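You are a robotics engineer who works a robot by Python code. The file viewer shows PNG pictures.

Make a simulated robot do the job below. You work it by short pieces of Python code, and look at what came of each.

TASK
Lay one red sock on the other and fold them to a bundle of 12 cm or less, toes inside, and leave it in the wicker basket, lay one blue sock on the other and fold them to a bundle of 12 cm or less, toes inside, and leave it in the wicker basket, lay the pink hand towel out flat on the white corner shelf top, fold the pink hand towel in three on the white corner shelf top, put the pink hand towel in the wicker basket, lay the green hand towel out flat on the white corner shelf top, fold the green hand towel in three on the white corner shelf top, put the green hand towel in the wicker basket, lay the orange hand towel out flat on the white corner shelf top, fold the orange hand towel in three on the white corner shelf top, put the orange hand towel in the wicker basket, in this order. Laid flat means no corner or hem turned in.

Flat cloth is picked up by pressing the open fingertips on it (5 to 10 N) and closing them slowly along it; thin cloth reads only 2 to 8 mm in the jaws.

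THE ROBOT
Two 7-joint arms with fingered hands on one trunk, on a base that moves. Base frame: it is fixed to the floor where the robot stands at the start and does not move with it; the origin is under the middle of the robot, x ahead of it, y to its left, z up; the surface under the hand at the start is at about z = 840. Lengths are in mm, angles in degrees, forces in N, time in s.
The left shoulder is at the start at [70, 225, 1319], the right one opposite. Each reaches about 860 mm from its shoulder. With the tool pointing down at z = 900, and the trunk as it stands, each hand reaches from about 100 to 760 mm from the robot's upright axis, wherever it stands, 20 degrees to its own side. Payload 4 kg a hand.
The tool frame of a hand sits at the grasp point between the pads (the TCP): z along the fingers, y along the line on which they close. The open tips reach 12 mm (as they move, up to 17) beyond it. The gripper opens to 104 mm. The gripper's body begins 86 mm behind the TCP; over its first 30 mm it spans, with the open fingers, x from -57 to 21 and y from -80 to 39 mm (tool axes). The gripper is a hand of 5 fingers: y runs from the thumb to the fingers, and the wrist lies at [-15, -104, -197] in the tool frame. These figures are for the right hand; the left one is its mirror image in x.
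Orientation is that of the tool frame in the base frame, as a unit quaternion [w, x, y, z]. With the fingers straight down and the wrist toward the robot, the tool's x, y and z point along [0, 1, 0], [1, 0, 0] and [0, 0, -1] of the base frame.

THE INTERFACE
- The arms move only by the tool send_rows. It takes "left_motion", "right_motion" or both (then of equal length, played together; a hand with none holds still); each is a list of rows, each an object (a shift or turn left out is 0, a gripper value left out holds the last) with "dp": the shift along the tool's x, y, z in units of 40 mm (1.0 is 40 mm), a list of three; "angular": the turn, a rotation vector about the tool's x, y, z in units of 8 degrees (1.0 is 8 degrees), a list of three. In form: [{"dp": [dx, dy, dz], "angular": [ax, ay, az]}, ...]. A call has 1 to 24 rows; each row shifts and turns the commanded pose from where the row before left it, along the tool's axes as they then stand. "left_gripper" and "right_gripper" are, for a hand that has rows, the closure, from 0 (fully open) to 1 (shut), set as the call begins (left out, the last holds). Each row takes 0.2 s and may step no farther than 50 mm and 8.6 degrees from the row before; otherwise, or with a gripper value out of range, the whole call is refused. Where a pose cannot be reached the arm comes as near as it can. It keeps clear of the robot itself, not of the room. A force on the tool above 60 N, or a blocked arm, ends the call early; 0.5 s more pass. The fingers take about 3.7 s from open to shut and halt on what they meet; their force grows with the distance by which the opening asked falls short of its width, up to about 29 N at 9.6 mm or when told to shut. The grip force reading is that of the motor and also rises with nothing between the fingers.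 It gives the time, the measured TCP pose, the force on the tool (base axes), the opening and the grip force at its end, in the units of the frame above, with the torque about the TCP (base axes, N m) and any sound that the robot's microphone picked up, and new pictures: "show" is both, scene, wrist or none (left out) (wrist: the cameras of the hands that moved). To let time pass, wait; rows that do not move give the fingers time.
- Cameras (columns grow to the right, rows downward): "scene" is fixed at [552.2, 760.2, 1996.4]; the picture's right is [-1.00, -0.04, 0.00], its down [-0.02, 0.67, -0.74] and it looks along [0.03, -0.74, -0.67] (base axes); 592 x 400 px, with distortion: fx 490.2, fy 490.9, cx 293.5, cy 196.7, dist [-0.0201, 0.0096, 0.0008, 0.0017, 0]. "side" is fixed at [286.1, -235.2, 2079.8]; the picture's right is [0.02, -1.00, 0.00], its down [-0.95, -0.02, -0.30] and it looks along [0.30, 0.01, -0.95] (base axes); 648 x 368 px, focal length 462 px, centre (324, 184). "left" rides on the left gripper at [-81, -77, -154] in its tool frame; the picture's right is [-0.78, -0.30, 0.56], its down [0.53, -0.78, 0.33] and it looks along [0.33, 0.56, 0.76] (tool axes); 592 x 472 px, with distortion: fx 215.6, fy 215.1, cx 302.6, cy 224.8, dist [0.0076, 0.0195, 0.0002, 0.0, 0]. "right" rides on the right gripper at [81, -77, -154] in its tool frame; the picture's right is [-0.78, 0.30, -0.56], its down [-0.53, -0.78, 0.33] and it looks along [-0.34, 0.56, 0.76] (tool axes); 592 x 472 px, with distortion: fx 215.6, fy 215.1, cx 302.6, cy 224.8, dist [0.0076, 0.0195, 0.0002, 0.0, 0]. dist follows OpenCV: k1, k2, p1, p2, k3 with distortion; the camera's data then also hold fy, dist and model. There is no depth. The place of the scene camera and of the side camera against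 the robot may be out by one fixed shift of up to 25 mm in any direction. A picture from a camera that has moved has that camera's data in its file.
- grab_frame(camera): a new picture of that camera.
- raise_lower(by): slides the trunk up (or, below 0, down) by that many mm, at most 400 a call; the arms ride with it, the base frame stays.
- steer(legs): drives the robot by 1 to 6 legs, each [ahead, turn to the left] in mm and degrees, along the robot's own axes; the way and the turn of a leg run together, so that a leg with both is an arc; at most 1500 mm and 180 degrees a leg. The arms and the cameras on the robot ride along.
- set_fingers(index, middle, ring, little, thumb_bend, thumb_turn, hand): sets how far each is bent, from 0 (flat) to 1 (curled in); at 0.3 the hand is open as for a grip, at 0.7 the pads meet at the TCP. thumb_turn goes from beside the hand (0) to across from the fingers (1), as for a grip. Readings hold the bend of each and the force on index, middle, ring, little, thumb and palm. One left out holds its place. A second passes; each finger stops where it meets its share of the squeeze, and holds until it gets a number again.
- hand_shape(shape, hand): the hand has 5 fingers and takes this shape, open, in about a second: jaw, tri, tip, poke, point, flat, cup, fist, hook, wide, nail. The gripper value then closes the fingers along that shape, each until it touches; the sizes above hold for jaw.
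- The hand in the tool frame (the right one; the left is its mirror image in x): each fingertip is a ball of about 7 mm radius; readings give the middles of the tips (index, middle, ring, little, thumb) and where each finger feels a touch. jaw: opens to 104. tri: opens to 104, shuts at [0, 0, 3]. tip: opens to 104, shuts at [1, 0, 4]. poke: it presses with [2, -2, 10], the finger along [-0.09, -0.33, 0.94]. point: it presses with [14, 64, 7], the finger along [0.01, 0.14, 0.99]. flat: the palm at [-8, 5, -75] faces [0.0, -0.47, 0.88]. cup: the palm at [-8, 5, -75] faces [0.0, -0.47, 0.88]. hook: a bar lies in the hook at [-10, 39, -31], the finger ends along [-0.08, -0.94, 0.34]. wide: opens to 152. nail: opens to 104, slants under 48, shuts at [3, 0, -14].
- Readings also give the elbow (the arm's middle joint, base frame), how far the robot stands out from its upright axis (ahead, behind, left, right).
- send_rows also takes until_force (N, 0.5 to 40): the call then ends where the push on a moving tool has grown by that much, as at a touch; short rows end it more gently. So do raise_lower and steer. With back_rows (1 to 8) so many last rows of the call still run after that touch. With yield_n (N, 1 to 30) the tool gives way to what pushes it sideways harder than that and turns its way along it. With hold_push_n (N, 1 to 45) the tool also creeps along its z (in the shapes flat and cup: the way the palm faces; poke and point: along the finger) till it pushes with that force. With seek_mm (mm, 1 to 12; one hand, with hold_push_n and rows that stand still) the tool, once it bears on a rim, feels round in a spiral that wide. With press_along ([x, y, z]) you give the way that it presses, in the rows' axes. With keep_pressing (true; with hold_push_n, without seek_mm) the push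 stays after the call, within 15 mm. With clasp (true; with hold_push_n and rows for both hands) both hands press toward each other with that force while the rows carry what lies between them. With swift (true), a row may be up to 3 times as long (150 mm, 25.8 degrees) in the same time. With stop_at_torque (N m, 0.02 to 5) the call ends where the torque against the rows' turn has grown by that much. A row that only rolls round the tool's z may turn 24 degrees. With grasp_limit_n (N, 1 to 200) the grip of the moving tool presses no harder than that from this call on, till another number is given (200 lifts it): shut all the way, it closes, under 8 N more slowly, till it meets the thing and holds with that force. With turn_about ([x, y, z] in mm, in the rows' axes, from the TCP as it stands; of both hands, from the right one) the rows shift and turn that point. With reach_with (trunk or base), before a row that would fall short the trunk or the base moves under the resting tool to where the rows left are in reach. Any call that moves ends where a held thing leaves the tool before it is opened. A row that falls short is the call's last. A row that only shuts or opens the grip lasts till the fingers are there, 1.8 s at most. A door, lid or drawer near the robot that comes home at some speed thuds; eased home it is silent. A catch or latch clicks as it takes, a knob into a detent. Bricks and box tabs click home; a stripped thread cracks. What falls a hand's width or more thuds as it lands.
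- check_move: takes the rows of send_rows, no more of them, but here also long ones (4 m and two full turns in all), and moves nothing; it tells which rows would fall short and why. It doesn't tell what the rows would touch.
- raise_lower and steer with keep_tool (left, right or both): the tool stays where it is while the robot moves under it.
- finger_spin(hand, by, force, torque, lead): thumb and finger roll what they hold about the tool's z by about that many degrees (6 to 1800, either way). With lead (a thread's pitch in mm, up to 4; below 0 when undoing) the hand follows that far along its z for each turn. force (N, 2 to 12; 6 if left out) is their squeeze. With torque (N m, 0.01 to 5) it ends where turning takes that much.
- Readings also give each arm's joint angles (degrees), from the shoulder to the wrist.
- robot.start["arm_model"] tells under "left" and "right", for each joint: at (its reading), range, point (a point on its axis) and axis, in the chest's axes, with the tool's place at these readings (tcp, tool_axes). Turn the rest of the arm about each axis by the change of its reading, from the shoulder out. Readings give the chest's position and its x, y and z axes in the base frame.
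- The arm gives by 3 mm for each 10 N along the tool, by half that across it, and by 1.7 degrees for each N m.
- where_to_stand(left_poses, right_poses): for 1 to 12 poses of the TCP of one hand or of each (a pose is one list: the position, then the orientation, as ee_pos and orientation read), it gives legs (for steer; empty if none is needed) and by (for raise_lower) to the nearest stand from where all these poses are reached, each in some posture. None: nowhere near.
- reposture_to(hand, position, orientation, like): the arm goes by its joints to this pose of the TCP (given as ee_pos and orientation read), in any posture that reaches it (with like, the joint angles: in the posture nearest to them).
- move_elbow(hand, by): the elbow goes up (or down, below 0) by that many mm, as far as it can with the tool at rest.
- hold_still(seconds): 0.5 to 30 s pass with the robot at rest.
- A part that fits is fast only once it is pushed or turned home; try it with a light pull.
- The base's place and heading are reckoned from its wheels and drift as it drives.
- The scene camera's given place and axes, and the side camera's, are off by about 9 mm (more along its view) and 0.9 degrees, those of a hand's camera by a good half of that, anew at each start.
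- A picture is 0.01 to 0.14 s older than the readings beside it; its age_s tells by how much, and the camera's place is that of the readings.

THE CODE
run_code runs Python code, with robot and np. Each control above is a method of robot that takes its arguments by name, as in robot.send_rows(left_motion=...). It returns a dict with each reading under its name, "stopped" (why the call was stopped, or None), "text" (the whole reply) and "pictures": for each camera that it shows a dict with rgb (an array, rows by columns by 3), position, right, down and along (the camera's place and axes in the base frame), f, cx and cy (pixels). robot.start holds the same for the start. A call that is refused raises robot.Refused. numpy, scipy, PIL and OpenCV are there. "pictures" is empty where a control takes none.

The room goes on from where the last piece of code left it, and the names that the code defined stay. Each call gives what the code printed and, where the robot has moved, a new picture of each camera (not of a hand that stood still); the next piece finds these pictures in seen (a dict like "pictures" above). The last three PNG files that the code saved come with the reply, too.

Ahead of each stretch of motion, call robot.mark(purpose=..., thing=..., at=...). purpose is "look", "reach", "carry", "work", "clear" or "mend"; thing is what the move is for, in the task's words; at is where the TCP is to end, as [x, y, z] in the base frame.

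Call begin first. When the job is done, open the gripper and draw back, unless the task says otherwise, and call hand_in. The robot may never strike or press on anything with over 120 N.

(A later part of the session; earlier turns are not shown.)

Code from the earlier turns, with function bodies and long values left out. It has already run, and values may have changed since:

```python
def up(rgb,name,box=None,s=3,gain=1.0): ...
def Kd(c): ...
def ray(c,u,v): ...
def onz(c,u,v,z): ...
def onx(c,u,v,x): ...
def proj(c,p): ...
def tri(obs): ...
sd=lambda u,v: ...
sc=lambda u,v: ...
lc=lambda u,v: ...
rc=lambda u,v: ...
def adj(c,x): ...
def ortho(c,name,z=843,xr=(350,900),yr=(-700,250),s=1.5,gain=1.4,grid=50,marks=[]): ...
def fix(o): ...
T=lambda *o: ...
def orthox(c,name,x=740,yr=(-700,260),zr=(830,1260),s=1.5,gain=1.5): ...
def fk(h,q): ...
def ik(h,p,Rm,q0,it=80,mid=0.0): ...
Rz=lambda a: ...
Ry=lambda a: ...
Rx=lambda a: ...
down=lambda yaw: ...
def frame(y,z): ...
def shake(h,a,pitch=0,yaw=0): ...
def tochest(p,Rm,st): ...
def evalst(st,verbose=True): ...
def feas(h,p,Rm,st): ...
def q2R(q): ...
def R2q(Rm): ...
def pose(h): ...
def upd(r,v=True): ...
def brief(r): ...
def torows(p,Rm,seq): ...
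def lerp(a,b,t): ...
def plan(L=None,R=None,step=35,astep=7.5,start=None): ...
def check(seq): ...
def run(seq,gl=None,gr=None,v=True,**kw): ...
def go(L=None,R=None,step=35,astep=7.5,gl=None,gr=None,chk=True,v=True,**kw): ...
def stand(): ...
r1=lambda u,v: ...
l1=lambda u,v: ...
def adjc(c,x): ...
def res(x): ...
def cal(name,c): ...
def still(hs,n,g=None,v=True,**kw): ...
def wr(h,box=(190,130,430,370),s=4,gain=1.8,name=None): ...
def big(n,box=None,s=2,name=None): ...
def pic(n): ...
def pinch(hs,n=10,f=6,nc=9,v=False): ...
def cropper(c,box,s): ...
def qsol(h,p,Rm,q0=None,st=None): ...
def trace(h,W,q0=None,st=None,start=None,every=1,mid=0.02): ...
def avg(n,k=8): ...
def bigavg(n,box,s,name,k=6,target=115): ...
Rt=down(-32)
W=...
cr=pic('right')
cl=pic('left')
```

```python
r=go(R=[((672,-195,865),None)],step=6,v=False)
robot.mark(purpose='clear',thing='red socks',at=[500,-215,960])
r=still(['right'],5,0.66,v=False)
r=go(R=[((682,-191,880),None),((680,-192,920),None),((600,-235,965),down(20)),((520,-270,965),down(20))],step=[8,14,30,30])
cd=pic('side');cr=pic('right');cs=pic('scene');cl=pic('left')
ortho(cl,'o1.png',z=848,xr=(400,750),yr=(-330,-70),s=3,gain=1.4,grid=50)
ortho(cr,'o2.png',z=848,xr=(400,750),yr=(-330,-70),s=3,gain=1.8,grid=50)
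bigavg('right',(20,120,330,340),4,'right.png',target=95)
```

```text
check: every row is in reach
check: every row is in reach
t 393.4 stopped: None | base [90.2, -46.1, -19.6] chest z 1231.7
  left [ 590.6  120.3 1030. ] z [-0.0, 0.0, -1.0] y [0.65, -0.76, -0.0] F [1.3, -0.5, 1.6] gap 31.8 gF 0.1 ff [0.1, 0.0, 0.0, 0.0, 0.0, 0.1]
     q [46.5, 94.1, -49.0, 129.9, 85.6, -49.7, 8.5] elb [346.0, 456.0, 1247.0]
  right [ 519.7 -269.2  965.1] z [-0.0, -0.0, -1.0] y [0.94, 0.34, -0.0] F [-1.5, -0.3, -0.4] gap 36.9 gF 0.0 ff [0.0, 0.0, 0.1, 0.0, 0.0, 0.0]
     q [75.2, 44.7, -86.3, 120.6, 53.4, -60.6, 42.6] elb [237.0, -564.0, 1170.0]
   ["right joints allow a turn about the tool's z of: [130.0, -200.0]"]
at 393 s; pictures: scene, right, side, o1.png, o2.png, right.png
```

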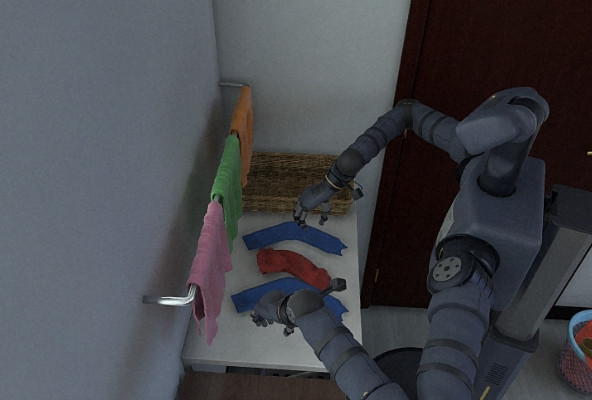

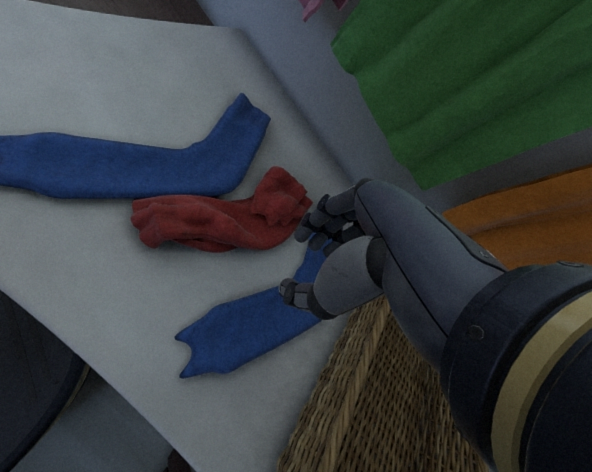

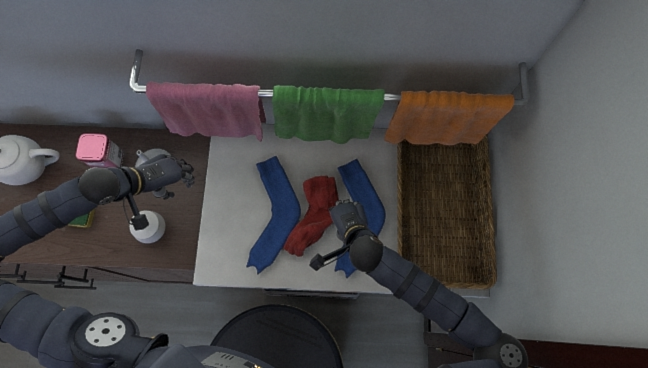

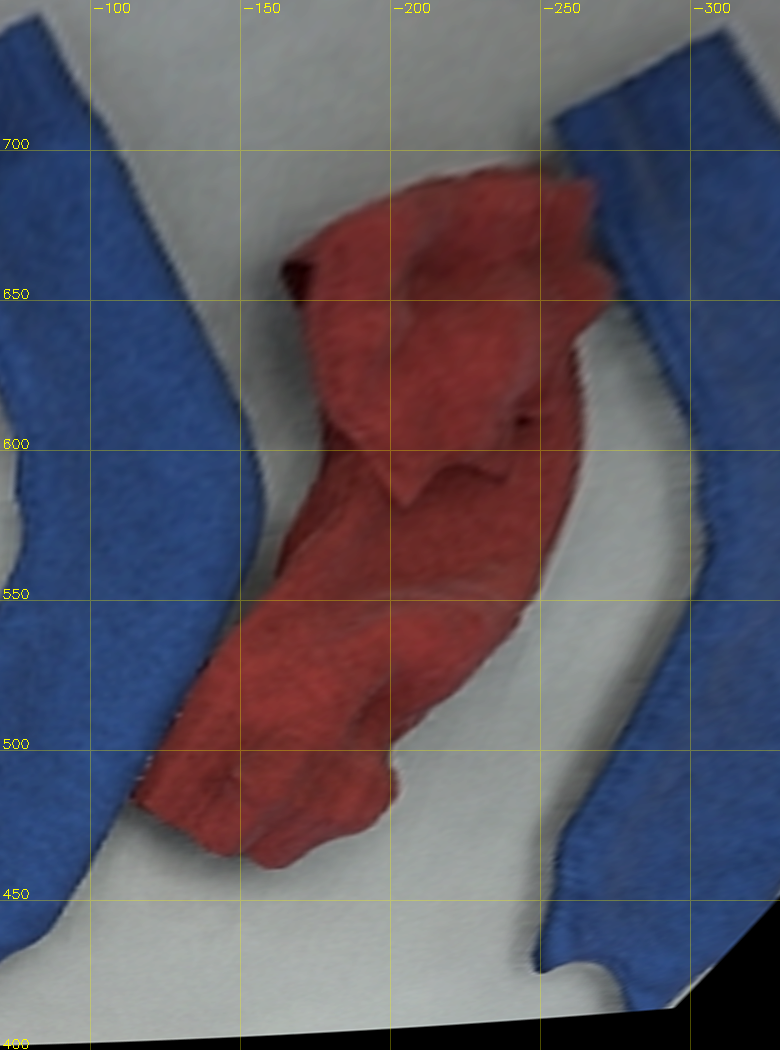

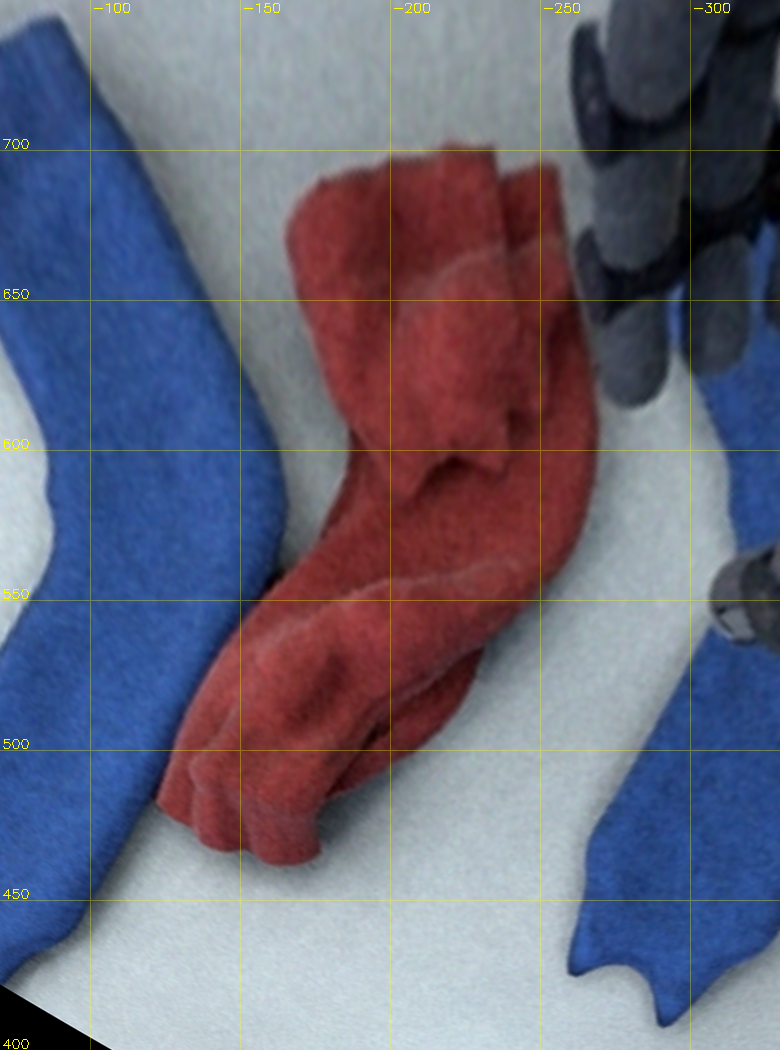

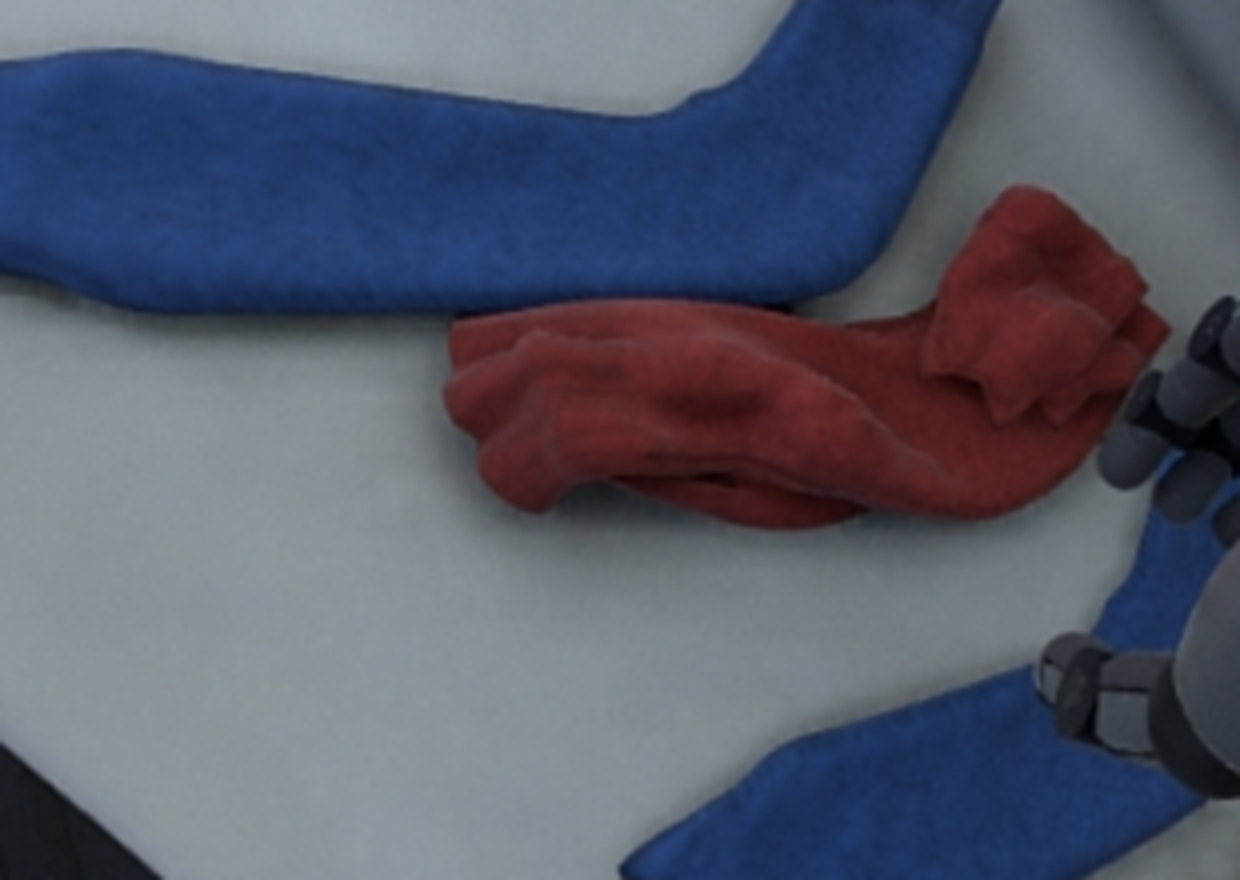

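```python
def yp(yaw,pitch,roll=0): return Rz(yaw)@Ry(pitch)@Rx(roll)@down(0)
W=[((485,-155,905),yp(-28,0)),((488,-152,868),yp(-30,0)),((494,-157,890),yp(-30,10)),((525,-177,912),yp(-28,25)),((560,-200,903),yp(-26,40)),((582,-213,884),yp(-25,48)),((610,-228,905),yp(-25,48))]
trace('right',W);check(plan(R=W))
trace('left',W);check(plan(L=W))
cd=pic('side');cd['rgb']=avg('side').astype(np.uint8)
ortho(cd,'o3.png',z=860,xr=(400,750),yr=(-330,-70),s=3,gain=1.6,grid=50)
```

```text
[ 485 -155  905] [  58   12  -87  117   23 -110  100] err 0 elb [ 326 -421 1059] wr [ 386 -119 1102] cam [ 455  -47 1059]
[ 488 -152  868] [  51   11  -86  112   15 -108   98] err 0 elb [ 305 -409 1025] wr [ 390 -113 1065] cam [ 462  -43 1022]
[ 494 -157  890] [  53   12  -79  111   29 -107   94] err 0 elb [ 313 -418 1040] wr [ 427 -136 1102] cam [ 492  -62 1055]
[ 525 -177  912] [ 67  15 -80  98  56 -96  87] err 0 elb [ 340 -445 1107] wr [ 508 -185 1134] cam [ 559 -103 1084]
[ 560 -200  903] [ 72  12 -83  76  75 -90  69] err 0 elb [ 358 -433 1135] wr [ 596 -234 1121] cam [ 631 -145 1070]
[ 582 -213  884] [ 72   6 -83  57  81 -91  56] err 0 elb [ 371 -401 1130] wr [ 645 -259 1093] cam [ 673 -166 1044]
[ 610 -228  905] [ 74   2 -80  46  80 -93  49] err 0 elb [ 383 -382 1144] wr [ 673 -274 1114] cam [ 701 -181 1065]
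check: every row is in reach
[ 485 -155  905] [ 43  27 -73 128  16 -99  71] err 0 elb [ 476  196 1016] wr [ 400  -93 1102] cam [ 379 -190 1059]
[ 488 -152  868] [ 39  29 -73 125  12 -91  68] err 0 elb [ 459  213 1002] wr [ 405  -87 1065] cam [ 381 -184 1022]
[ 494 -157  890] [ 46  26 -70 120  29 -96  67] err 0 elb [ 487  188 1027] wr [ 442 -110 1102] cam [ 411 -203 1055]
[ 525 -177  912] [ 64  22 -76 103  56 -94  66] err 0 elb [ 534  150 1098] wr [ 522 -159 1134] cam [ 483 -246 1084]
[ 560 -200  903] [ 72  14 -83  77  75 -90  55] err 0 elb [ 544   97 1134] wr [ 609 -207 1121] cam [ 560 -290 1070]
[ 582 -213  884] [ 72   6 -83  56  80 -92  44] err 0 elb [ 533   50 1132] wr [ 658 -232 1093] cam [ 605 -313 1044]
[ 610 -228  905] [ 74   0 -80  43  79 -94  37] err 0 elb [ 525   17 1146] wr [ 686 -247 1114] cam [ 633 -328 1065]
check: every row is in reach
at 393 s; pictures: scene, side, o3.png
```

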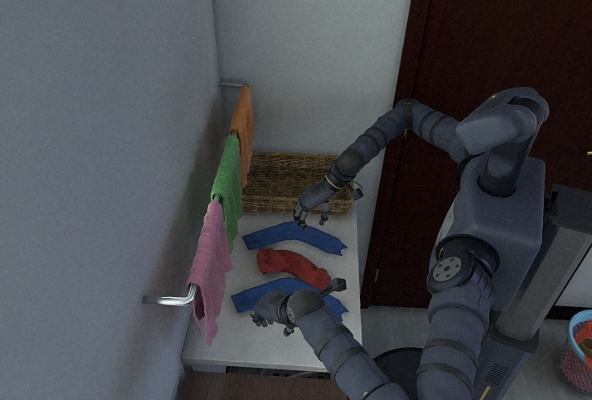

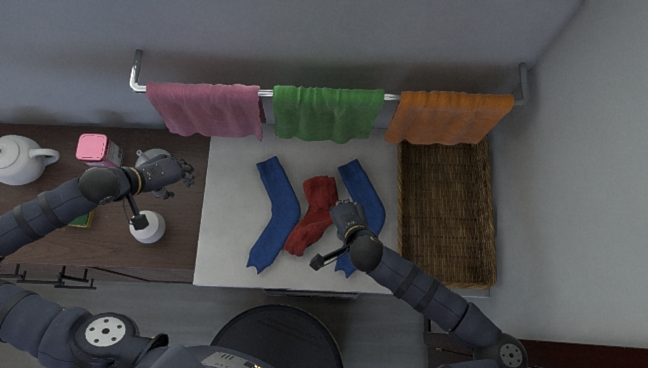

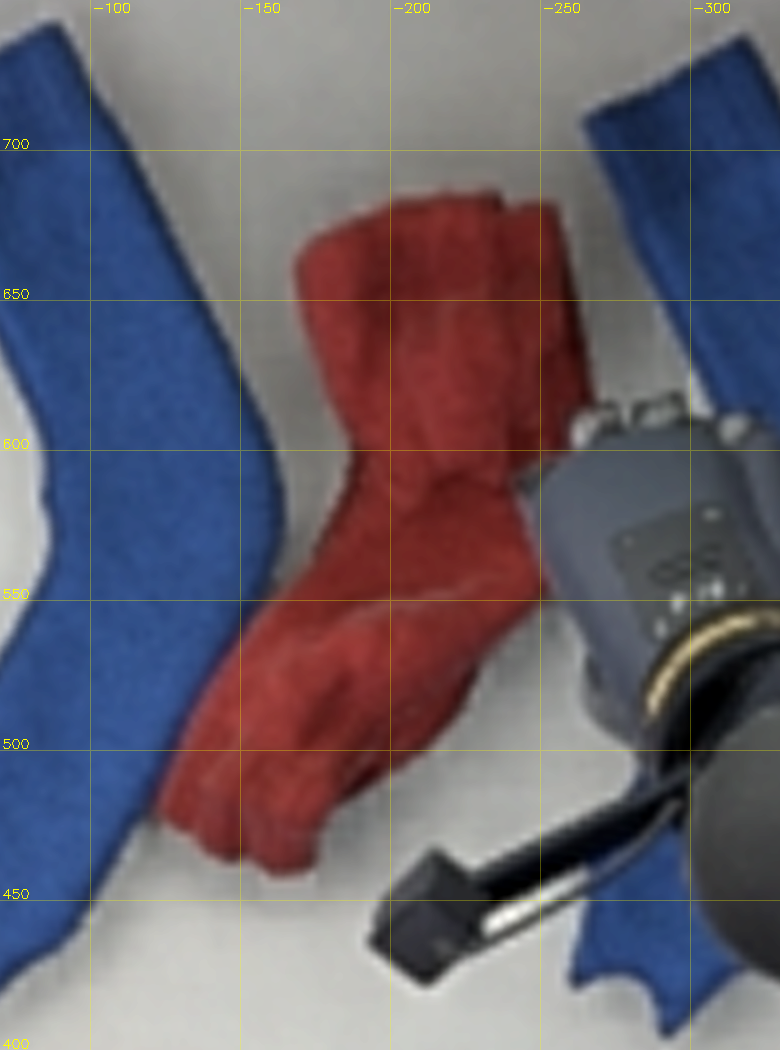

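```python
robot.mark(purpose='work',thing='red socks',at=[489,-156,856])
W=[((490,-175,925),yp(-18,0)),((488,-155,895),yp(-30,0)),((489,-156,872),yp(-30,0))]
r=go(R=W,step=[30,16,10],gr=.66,v=False)
r=pinch(['right'],n=9,f=7,nc=9,v=True)
wr('right',(170,150,400,380),4);bigavg('left',(392,20,592,170),5,'left.png',target=105,k=2)
```

```text
check: every row is in reach
pressed [([489.7, -156.2, 854.3], [-2.4, 0.2, 7.4])]
t 403.7 stopped: None | base [90.2, -46.1, -19.6] chest z 1231.7
  left [ 589.7  120.4 1030.5] z [-0.0, 0.0, -1.0] y [0.65, -0.76, -0.0] F [0.8, 1.3, 2.1] gap 31.8 gF 0.2 ff [0.0, 0.0, 0.0, 0.0, 0.0, 0.0]
     q [46.5, 94.1, -49.0, 129.9, 85.6, -49.7, 8.5] elb [346.0, 456.0, 1247.0]
  right [ 490.5 -156.1  855.5] z [0.0, 0.0, -1.0] y [0.87, -0.5, 0.0] F [-1.9, -0.5, 6.7] gap 0.0 gF 28.8 ff [0.0, 0.0, 0.0, 0.0, 0.0, 0.0]
     q [57.2, 12.7, -94.1, 111.8, 20.4, -103.5, 105.3] elb [323.0, -420.1, 1054.0]
   ["right joints allow a turn about the tool's z of: [70.0, -90.0]"]
shut [([6.7, 6.6, 4.4], [-11.6, 7.2, 4.3], [0.7, -8.0, 3.7])]
at 404 s; pictures: scene, right, side, right.png, left.png
```

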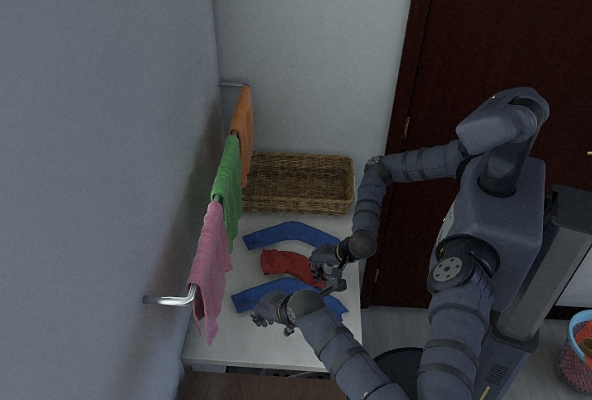

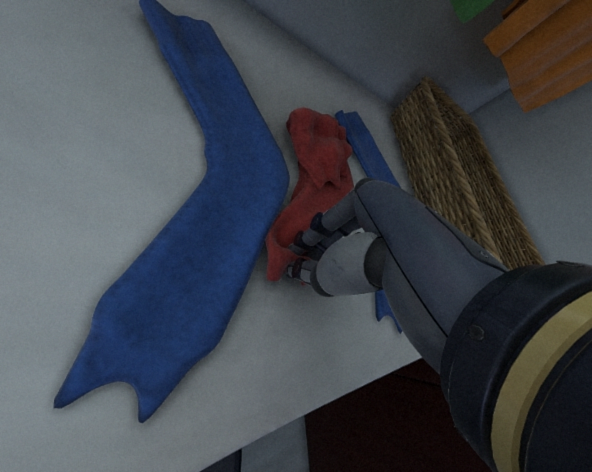

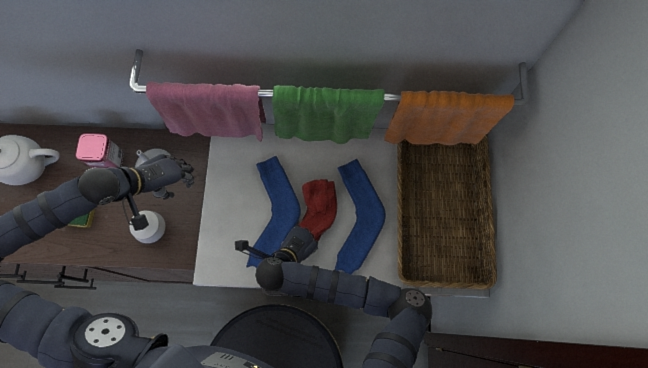

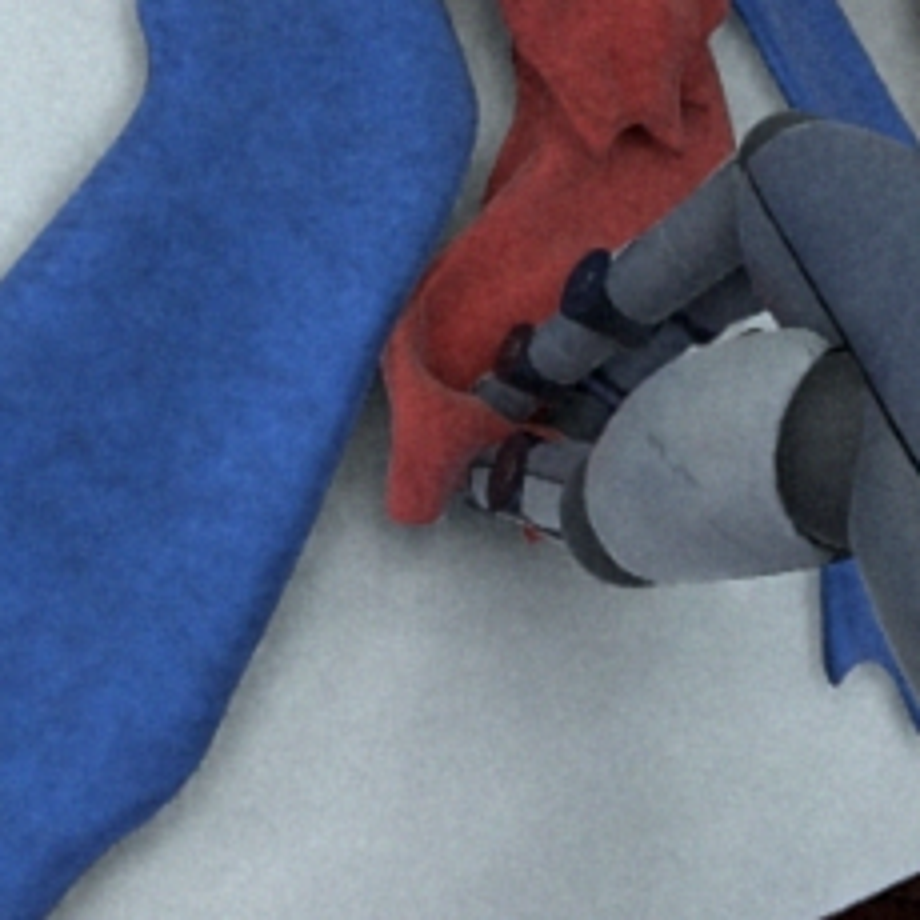

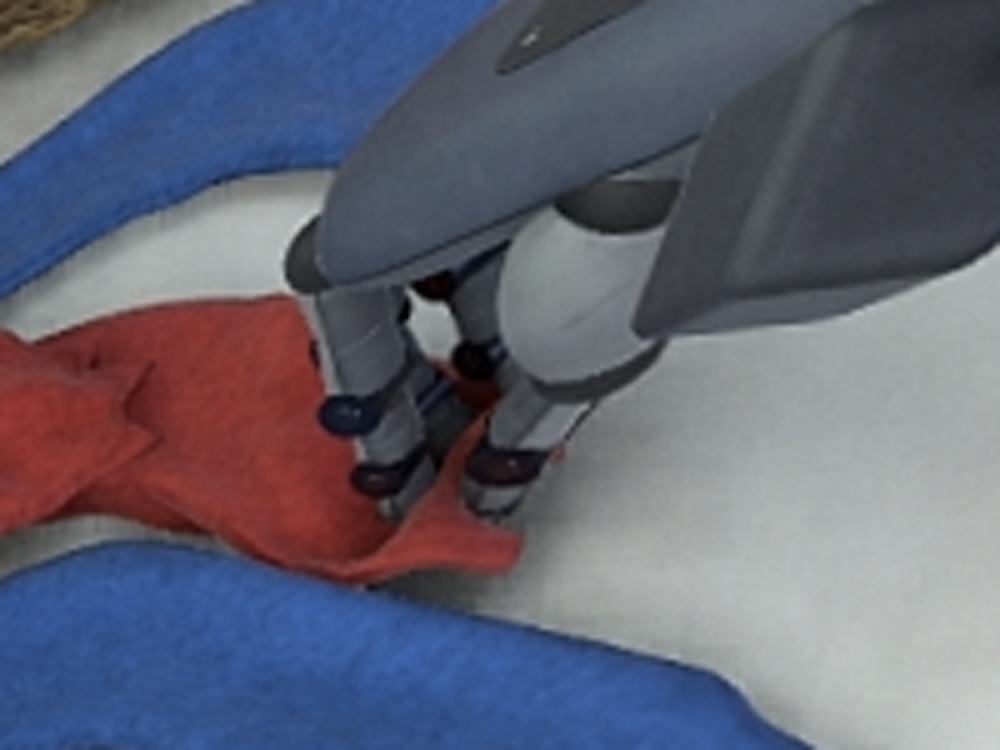

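```python
robot.mark(purpose='work',thing='red socks',at=[574,-210,882])
W=[((493,-158,882),yp(-30,8)),((515,-172,908),yp(-29,22)),((550,-195,906),yp(-28,38)),((574,-210,884),yp(-28,48))]
r=go(R=W,step=12,astep=6)
cd=pic('side');cr=pic('right');cs=pic('scene');cl=pic('left')
wr('right',(130,150,400,420),3.5);bigavg('left',(342,10,592,170),4,'left.png',target=105,k=2);bigavg('scene',(240,225,360,300),9,'scene.png',target=105,k=2)
```

```text
check: every row is in reach
t 407.9 stopped: None | base [90.2, -46.1, -19.6] chest z 1231.8
  left [ 590.3  120.4 1030.3] z [-0.0, 0.0, -1.0] y [0.65, -0.76, -0.0] F [0.6, 1.2, 1.7] gap 31.8 gF 0.1 ff [0.0, 0.1, 0.1, 0.0, 0.1, 0.1]
     q [46.5, 94.1, -49.0, 129.9, 85.5, -49.7, 8.5] elb [346.0, 456.0, 1247.0]
  right [ 573.  -210.   879.1] z [-0.66, 0.35, -0.67] y [0.59, -0.31, -0.75] F [-3.5, 0.3, -0.8] gap 0.0 gF 29.5 ff [0.1, 0.0, 0.1, 0.0, 0.1, 0.1]
     q [63.6, 7.1, -69.4, 61.6, 68.7, -97.3, 58.6] elb [357.0, -399.0, 1092.0]
   ["right joints allow a turn about the tool's z of: [50.0, -90.0]"]
at 408 s; pictures: scene, right, side, right.png, left.png, scene.png
```

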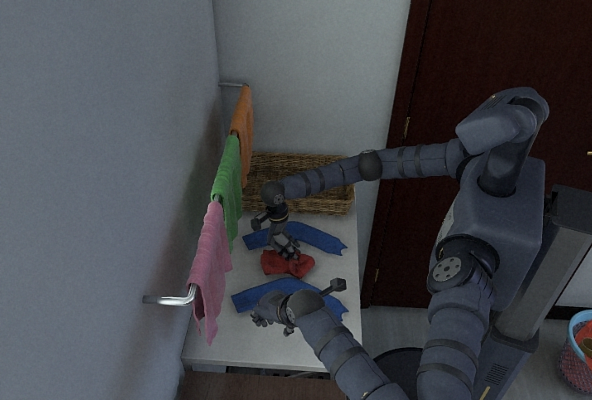

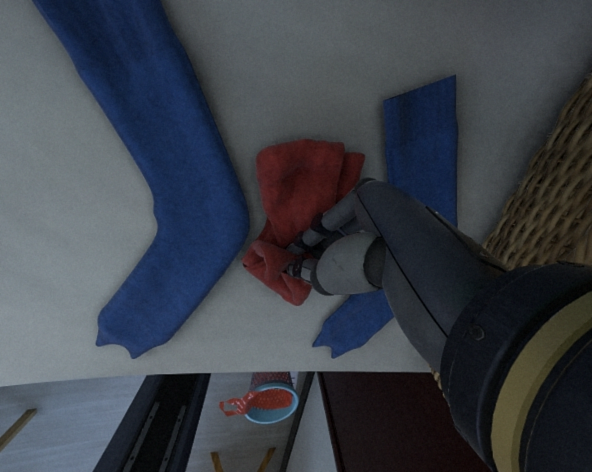

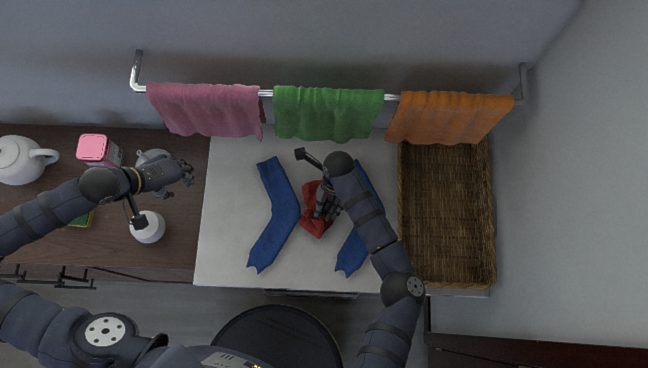

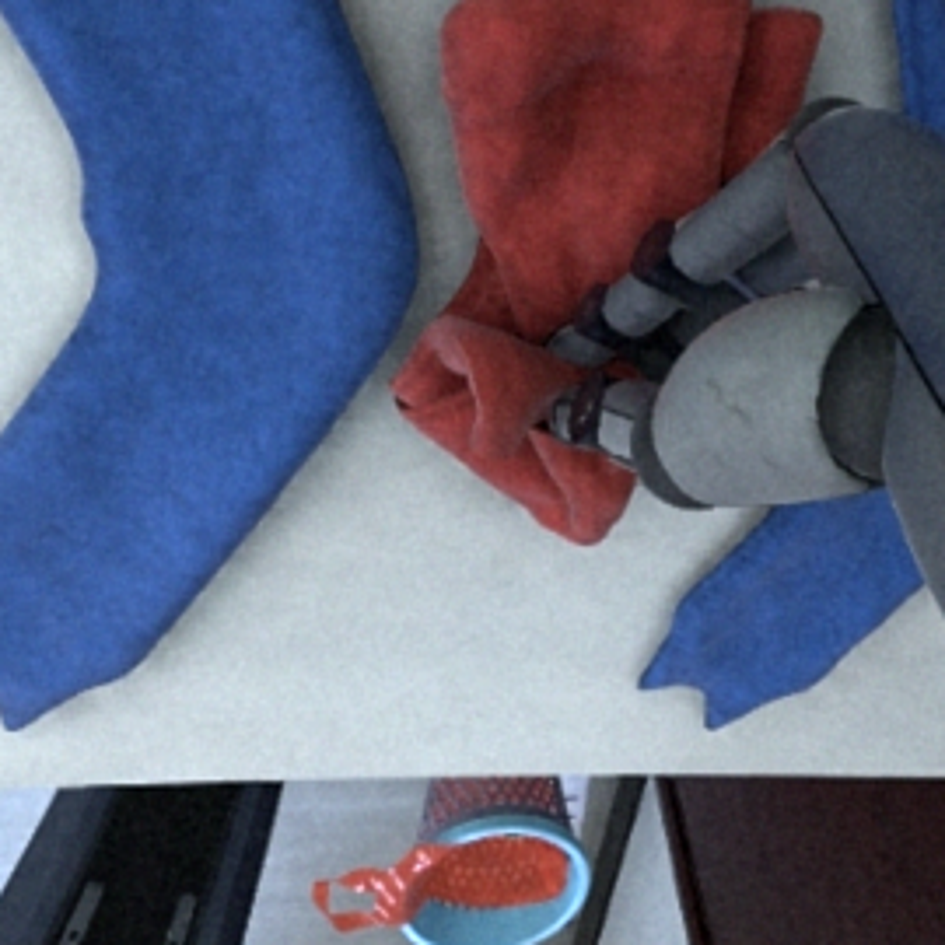

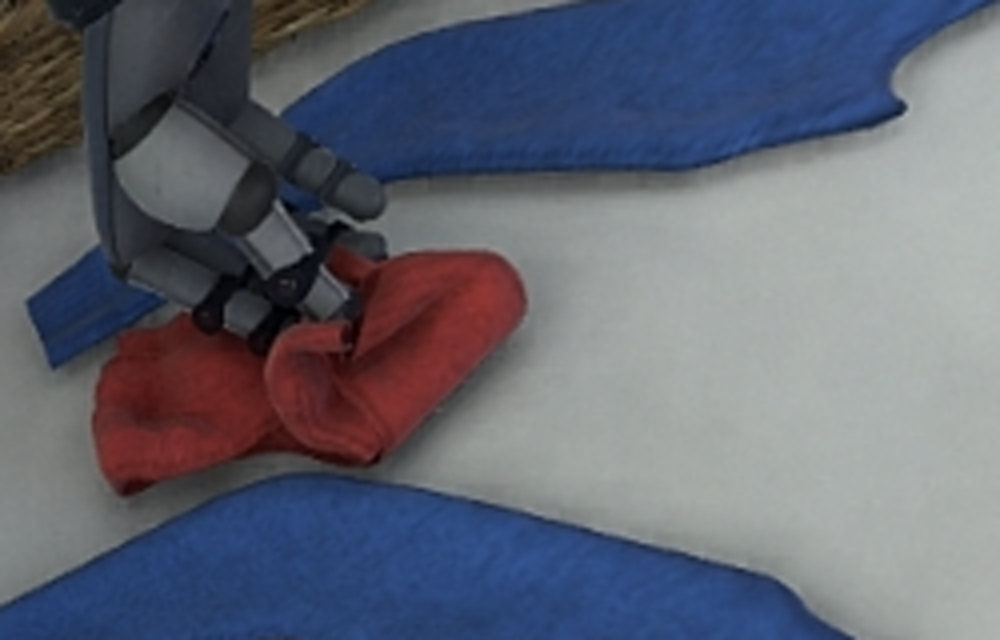

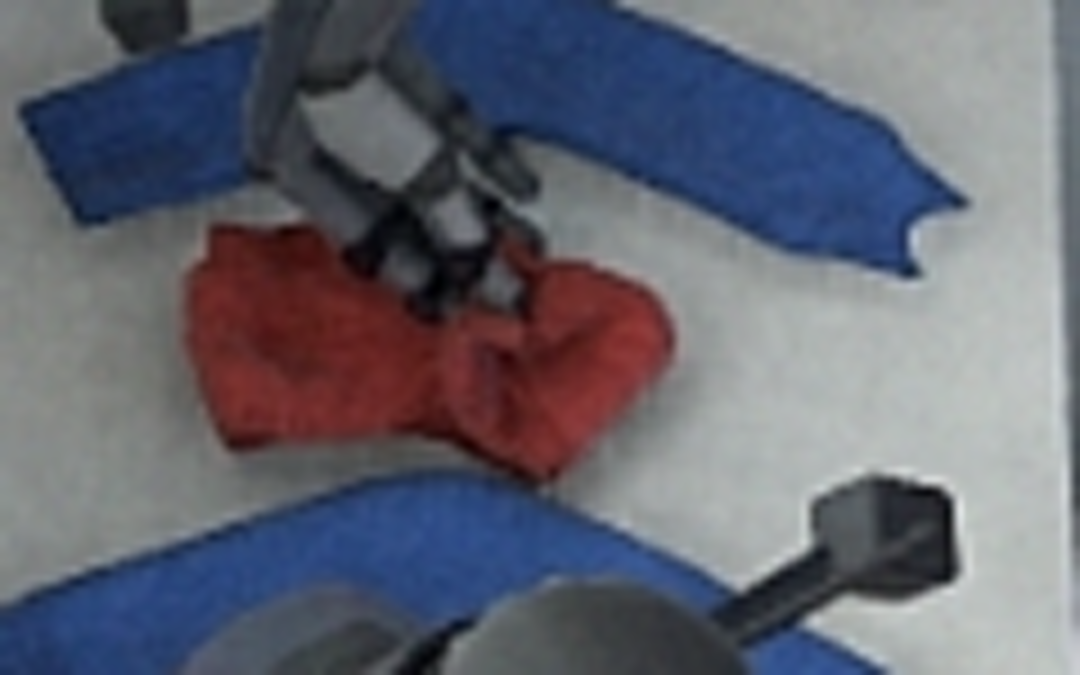

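```python
r=go(R=[((582,-214,878),yp(-28,52))],step=8,v=False)
robot.mark(purpose='clear',thing='red socks',at=[560,-330,990])
r=still(['right'],5,0.62,v=False)
r=go(R=[((596,-221,900),yp(-28,50)),((600,-235,945),yp(-20,35)),((550,-320,990),yp(30,0))],step=[9,18,30])
cd=pic('side');cr=pic('right');cs=pic('scene');cl=pic('left')
ortho(cr,'o2.png',z=860,xr=(450,720),yr=(-320,-100),s=4,gain=1.8,grid=20)
bigavg('left',(342,10,592,170),4,'left.png',target=105,k=2);bigavg('right',(100,120,330,280),5,'right.png',target=95,k=2)
```

```text
check: every row is in reach
check: every row is in reach
t 414.1 stopped: None | base [90.2, -46.1, -19.6] chest z 1232.0
  left [ 590.1  120.1 1030.4] z [-0.0, 0.0, -1.0] y [0.65, -0.76, -0.0] F [2.1, 0.9, -0.1] gap 31.8 gF 0.0 ff [0.0, 0.1, 0.1, 0.1, 0.0, 0.0]
     q [46.5, 94.1, -49.0, 129.9, 85.5, -49.7, 8.5] elb [346.0, 456.0, 1248.0]
  right [ 550.  -320.6  989.6] z [0.0, 0.0, -1.0] y [0.86, 0.5, 0.0] F [-1.3, -0.3, -0.7] gap 39.8 gF 0.2 ff [0.1, 0.1, 0.0, 0.0, 0.0, 0.1]
     q [62.2, 45.0, -62.8, 109.7, 68.2, -65.8, 9.0] elb [218.0, -561.0, 1125.0]
   ["right joints allow a turn about the tool's z of: [150.0, -180.0]"]
at 414 s; pictures: scene, right, side, o2.png, left.png, right.png
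```

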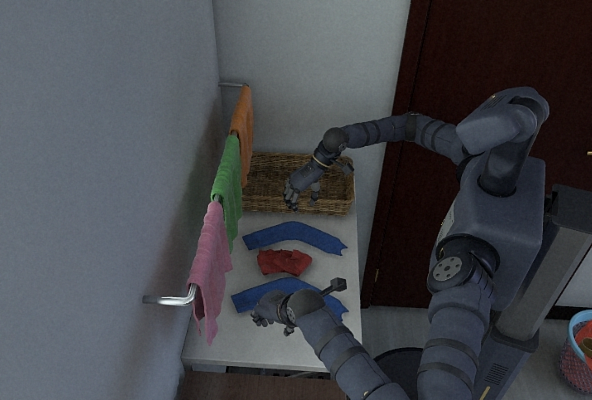

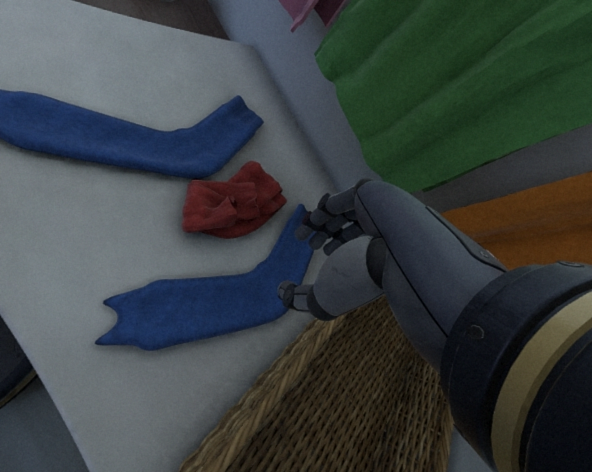

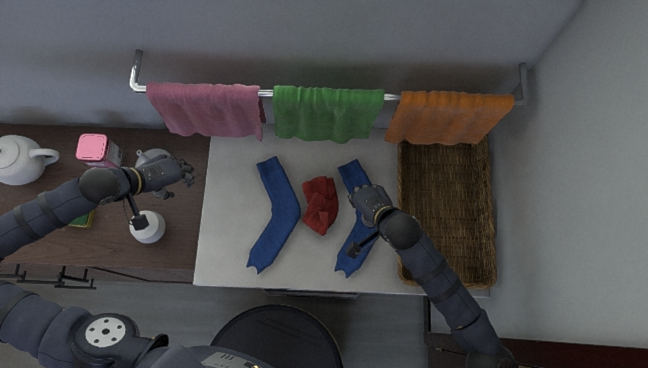

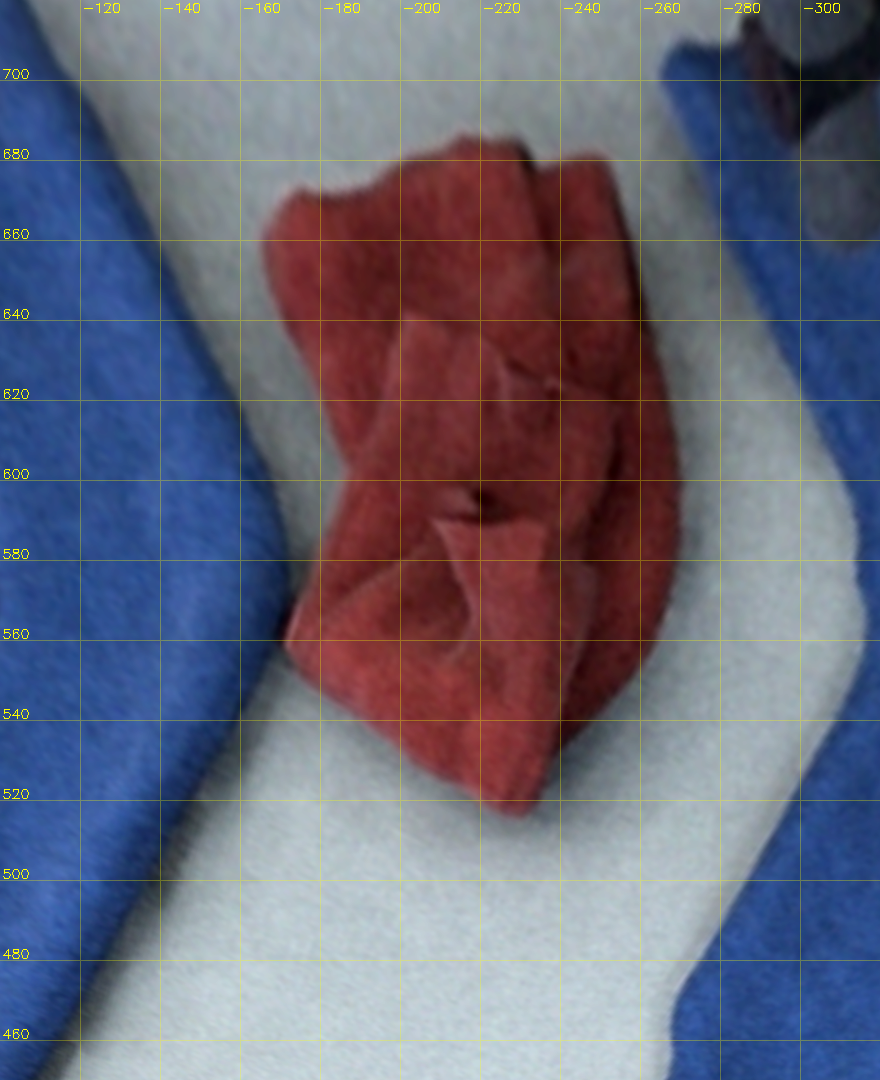

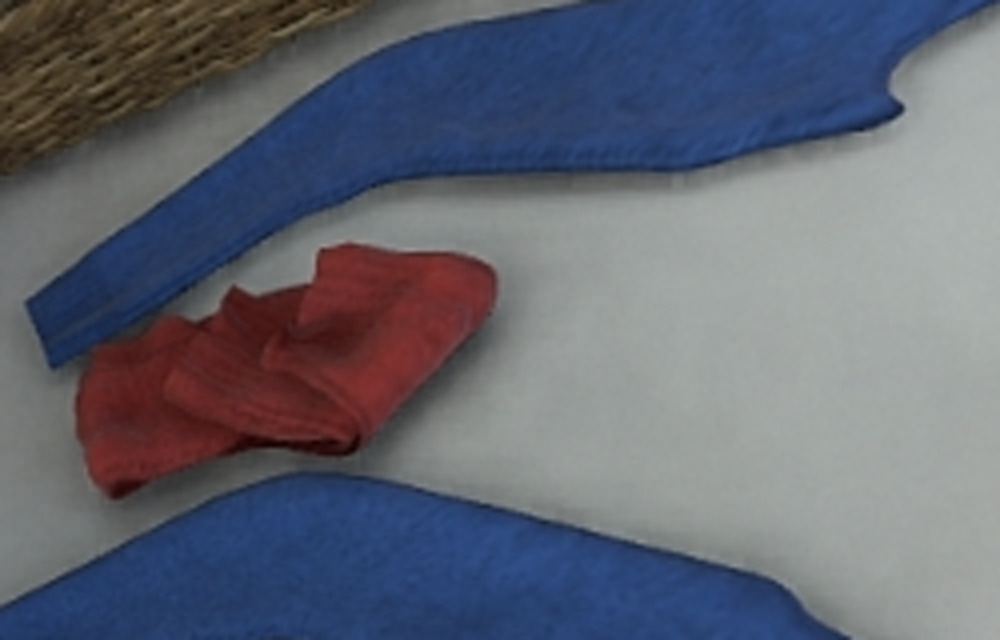

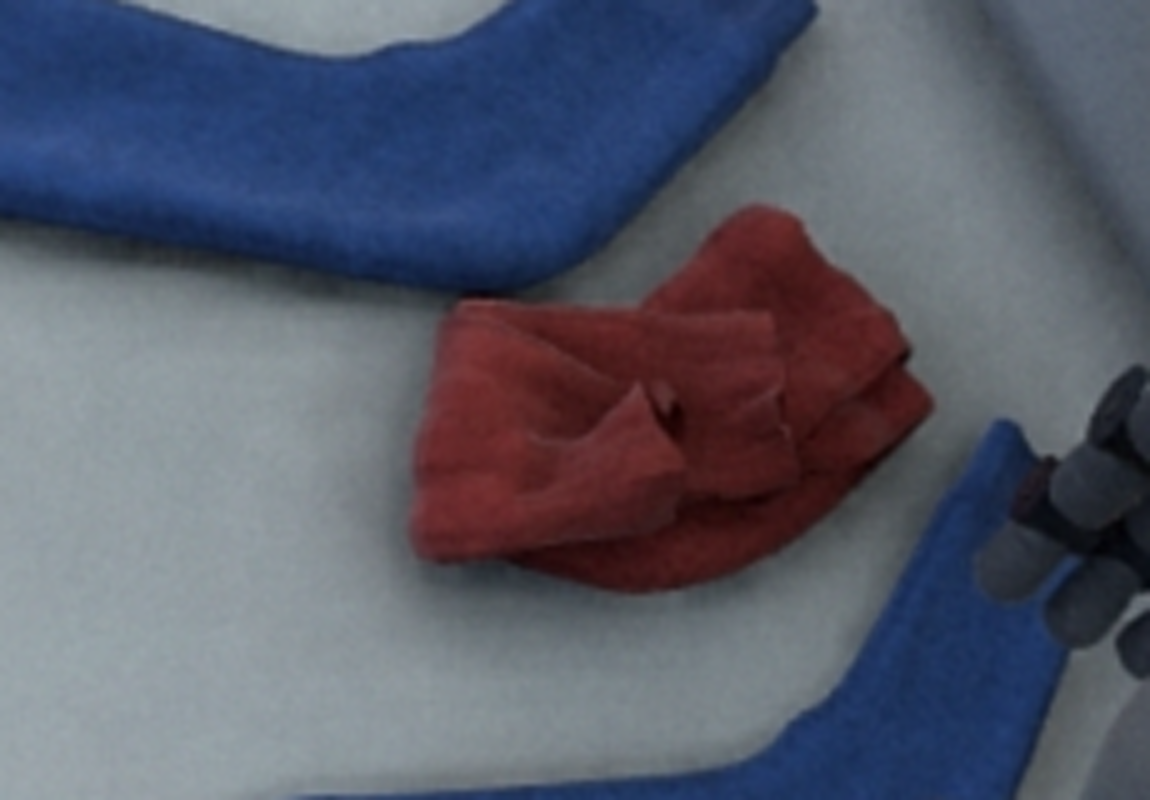

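```python
W=[((660,-222,925),yp(10,0)),((668,-209,868),yp(10,0)),((662,-208,890),yp(8,-5)),((635,-207,925),yp(0,-18)),((590,-203,935),yp(-10,-32)),((555,-198,915),yp(-20,-42)),((542,-195,895),yp(-22,-45)),((505,-180,900),yp(-22,-42))]
trace('right',W);check(plan(R=W))
trace('left',W);check(plan(L=W))
cd=pic('side');cd['rgb']=avg('side').astype(np.uint8)
ortho(cd,'o3.png',z=865,xr=(450,720),yr=(-320,-100),s=4,gain=1.7,grid=20)
cl=pic('left');cr=pic('right')
print(tri([(cl,342+165/4,10+378/4),(cr,100+772/5,120+313/5)]),tri([(cl,342+262/4,10+362/4),(cr,100+640/5,120+385/5)]),tri([(cl,342+120/4,10+492/4),(cr,100+765/5,120+215/5)]))
```

```text
[ 660 -222  925] [ 62  18 -71  87  42 -67  36] err 0 elb [ 324 -454 1090] wr [ 560 -255 1122] cam [ 570 -156 1079]
[ 668 -209  868] [ 57  14 -72  80  37 -61  36] err 0 elb [ 322 -431 1063] wr [ 568 -242 1065] cam [ 578 -143 1022]
[ 662 -208  890] [ 55  16 -70  87  30 -63  41] err 0 elb [ 309 -441 1054] wr [ 544 -240 1077] cam [ 561 -140 1037]
[ 635 -207  925] [ 47  20 -66 104   8 -68  55] err 0 elb [ 271 -449 1021] wr [ 475 -222 1080] cam [ 514 -126 1048]
[ 590 -203  935] [ 30  18 -63 115 -24 -74  61] err 0 elb [ 210 -416  959] wr [ 398 -184 1047] cam [ 459  -98 1025]
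[ 555 -198  915] [ 12  11 -60 112 -54 -71  66] err 0 elb [ 137 -350  914] wr [ 353 -141  992] cam [432 -67 978]
[ 542 -195  895] [  5   9 -58 109 -66 -66  71] err 0 elb [ 104 -325  905] wr [ 339 -129  961] cam [421 -59 949]
[ 505 -180  900] [ -2   8 -58 115 -67 -67  66] err 0 elb [  73 -308  903] wr [ 306 -116  977] cam [387 -45 963]
check: every row is in reach
[ 660 -222  925] [  60    9  -69   84   21 -102   88] err 0 elb [ 515   79 1075] wr [ 555 -225 1122] cam [ 598 -315 1079]
[ 668 -209  868] [ 56  11 -71  81  18 -95  89] err 0 elb [ 505   93 1053] wr [ 563 -212 1065] cam [ 606 -302 1022]
[ 662 -208  890] [ 55  12 -70  87  12 -98  88] err 0 elb [ 502   97 1048] wr [ 540 -210 1077] cam [ 584 -301 1037]
[ 635 -207  925] [  49   13  -70  100   -5 -101   82] err 0 elb [ 486  113 1023] wr [ 475 -192 1080] cam [ 514 -288 1048]
[ 590 -203  935] [ 31  14 -66 112 -33 -92  70] err 0 elb [415 142 957] wr [ 403 -155 1047] cam [ 431 -257 1025]
[ 555 -198  915] [ 12  16 -60 116 -52 -70  68] err 0 elb [332 189 920] wr [ 364 -112  992] cam [ 377 -219  978]
[ 542 -195  895] [  4  16 -57 114 -61 -61  71] err 0 elb [290 200 912] wr [ 350 -101  961] cam [ 360 -209  949]
[ 505 -180  900] [ -2  15 -56 120 -61 -62  65] err 0 elb [253 209 909] wr [317 -88 977] cam [ 326 -195  963]
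check: every row is in reach
(array([ 635.4, -205.7,  868.9]), [1.1, 1.1]) (array([ 593.9, -209.5,  858.4]), [2.3, 2.3]) (array([ 660. , -166.8,  849.8]), [7.3, 7.3])
at 414 s; pictures: scene, side, o3.png
```

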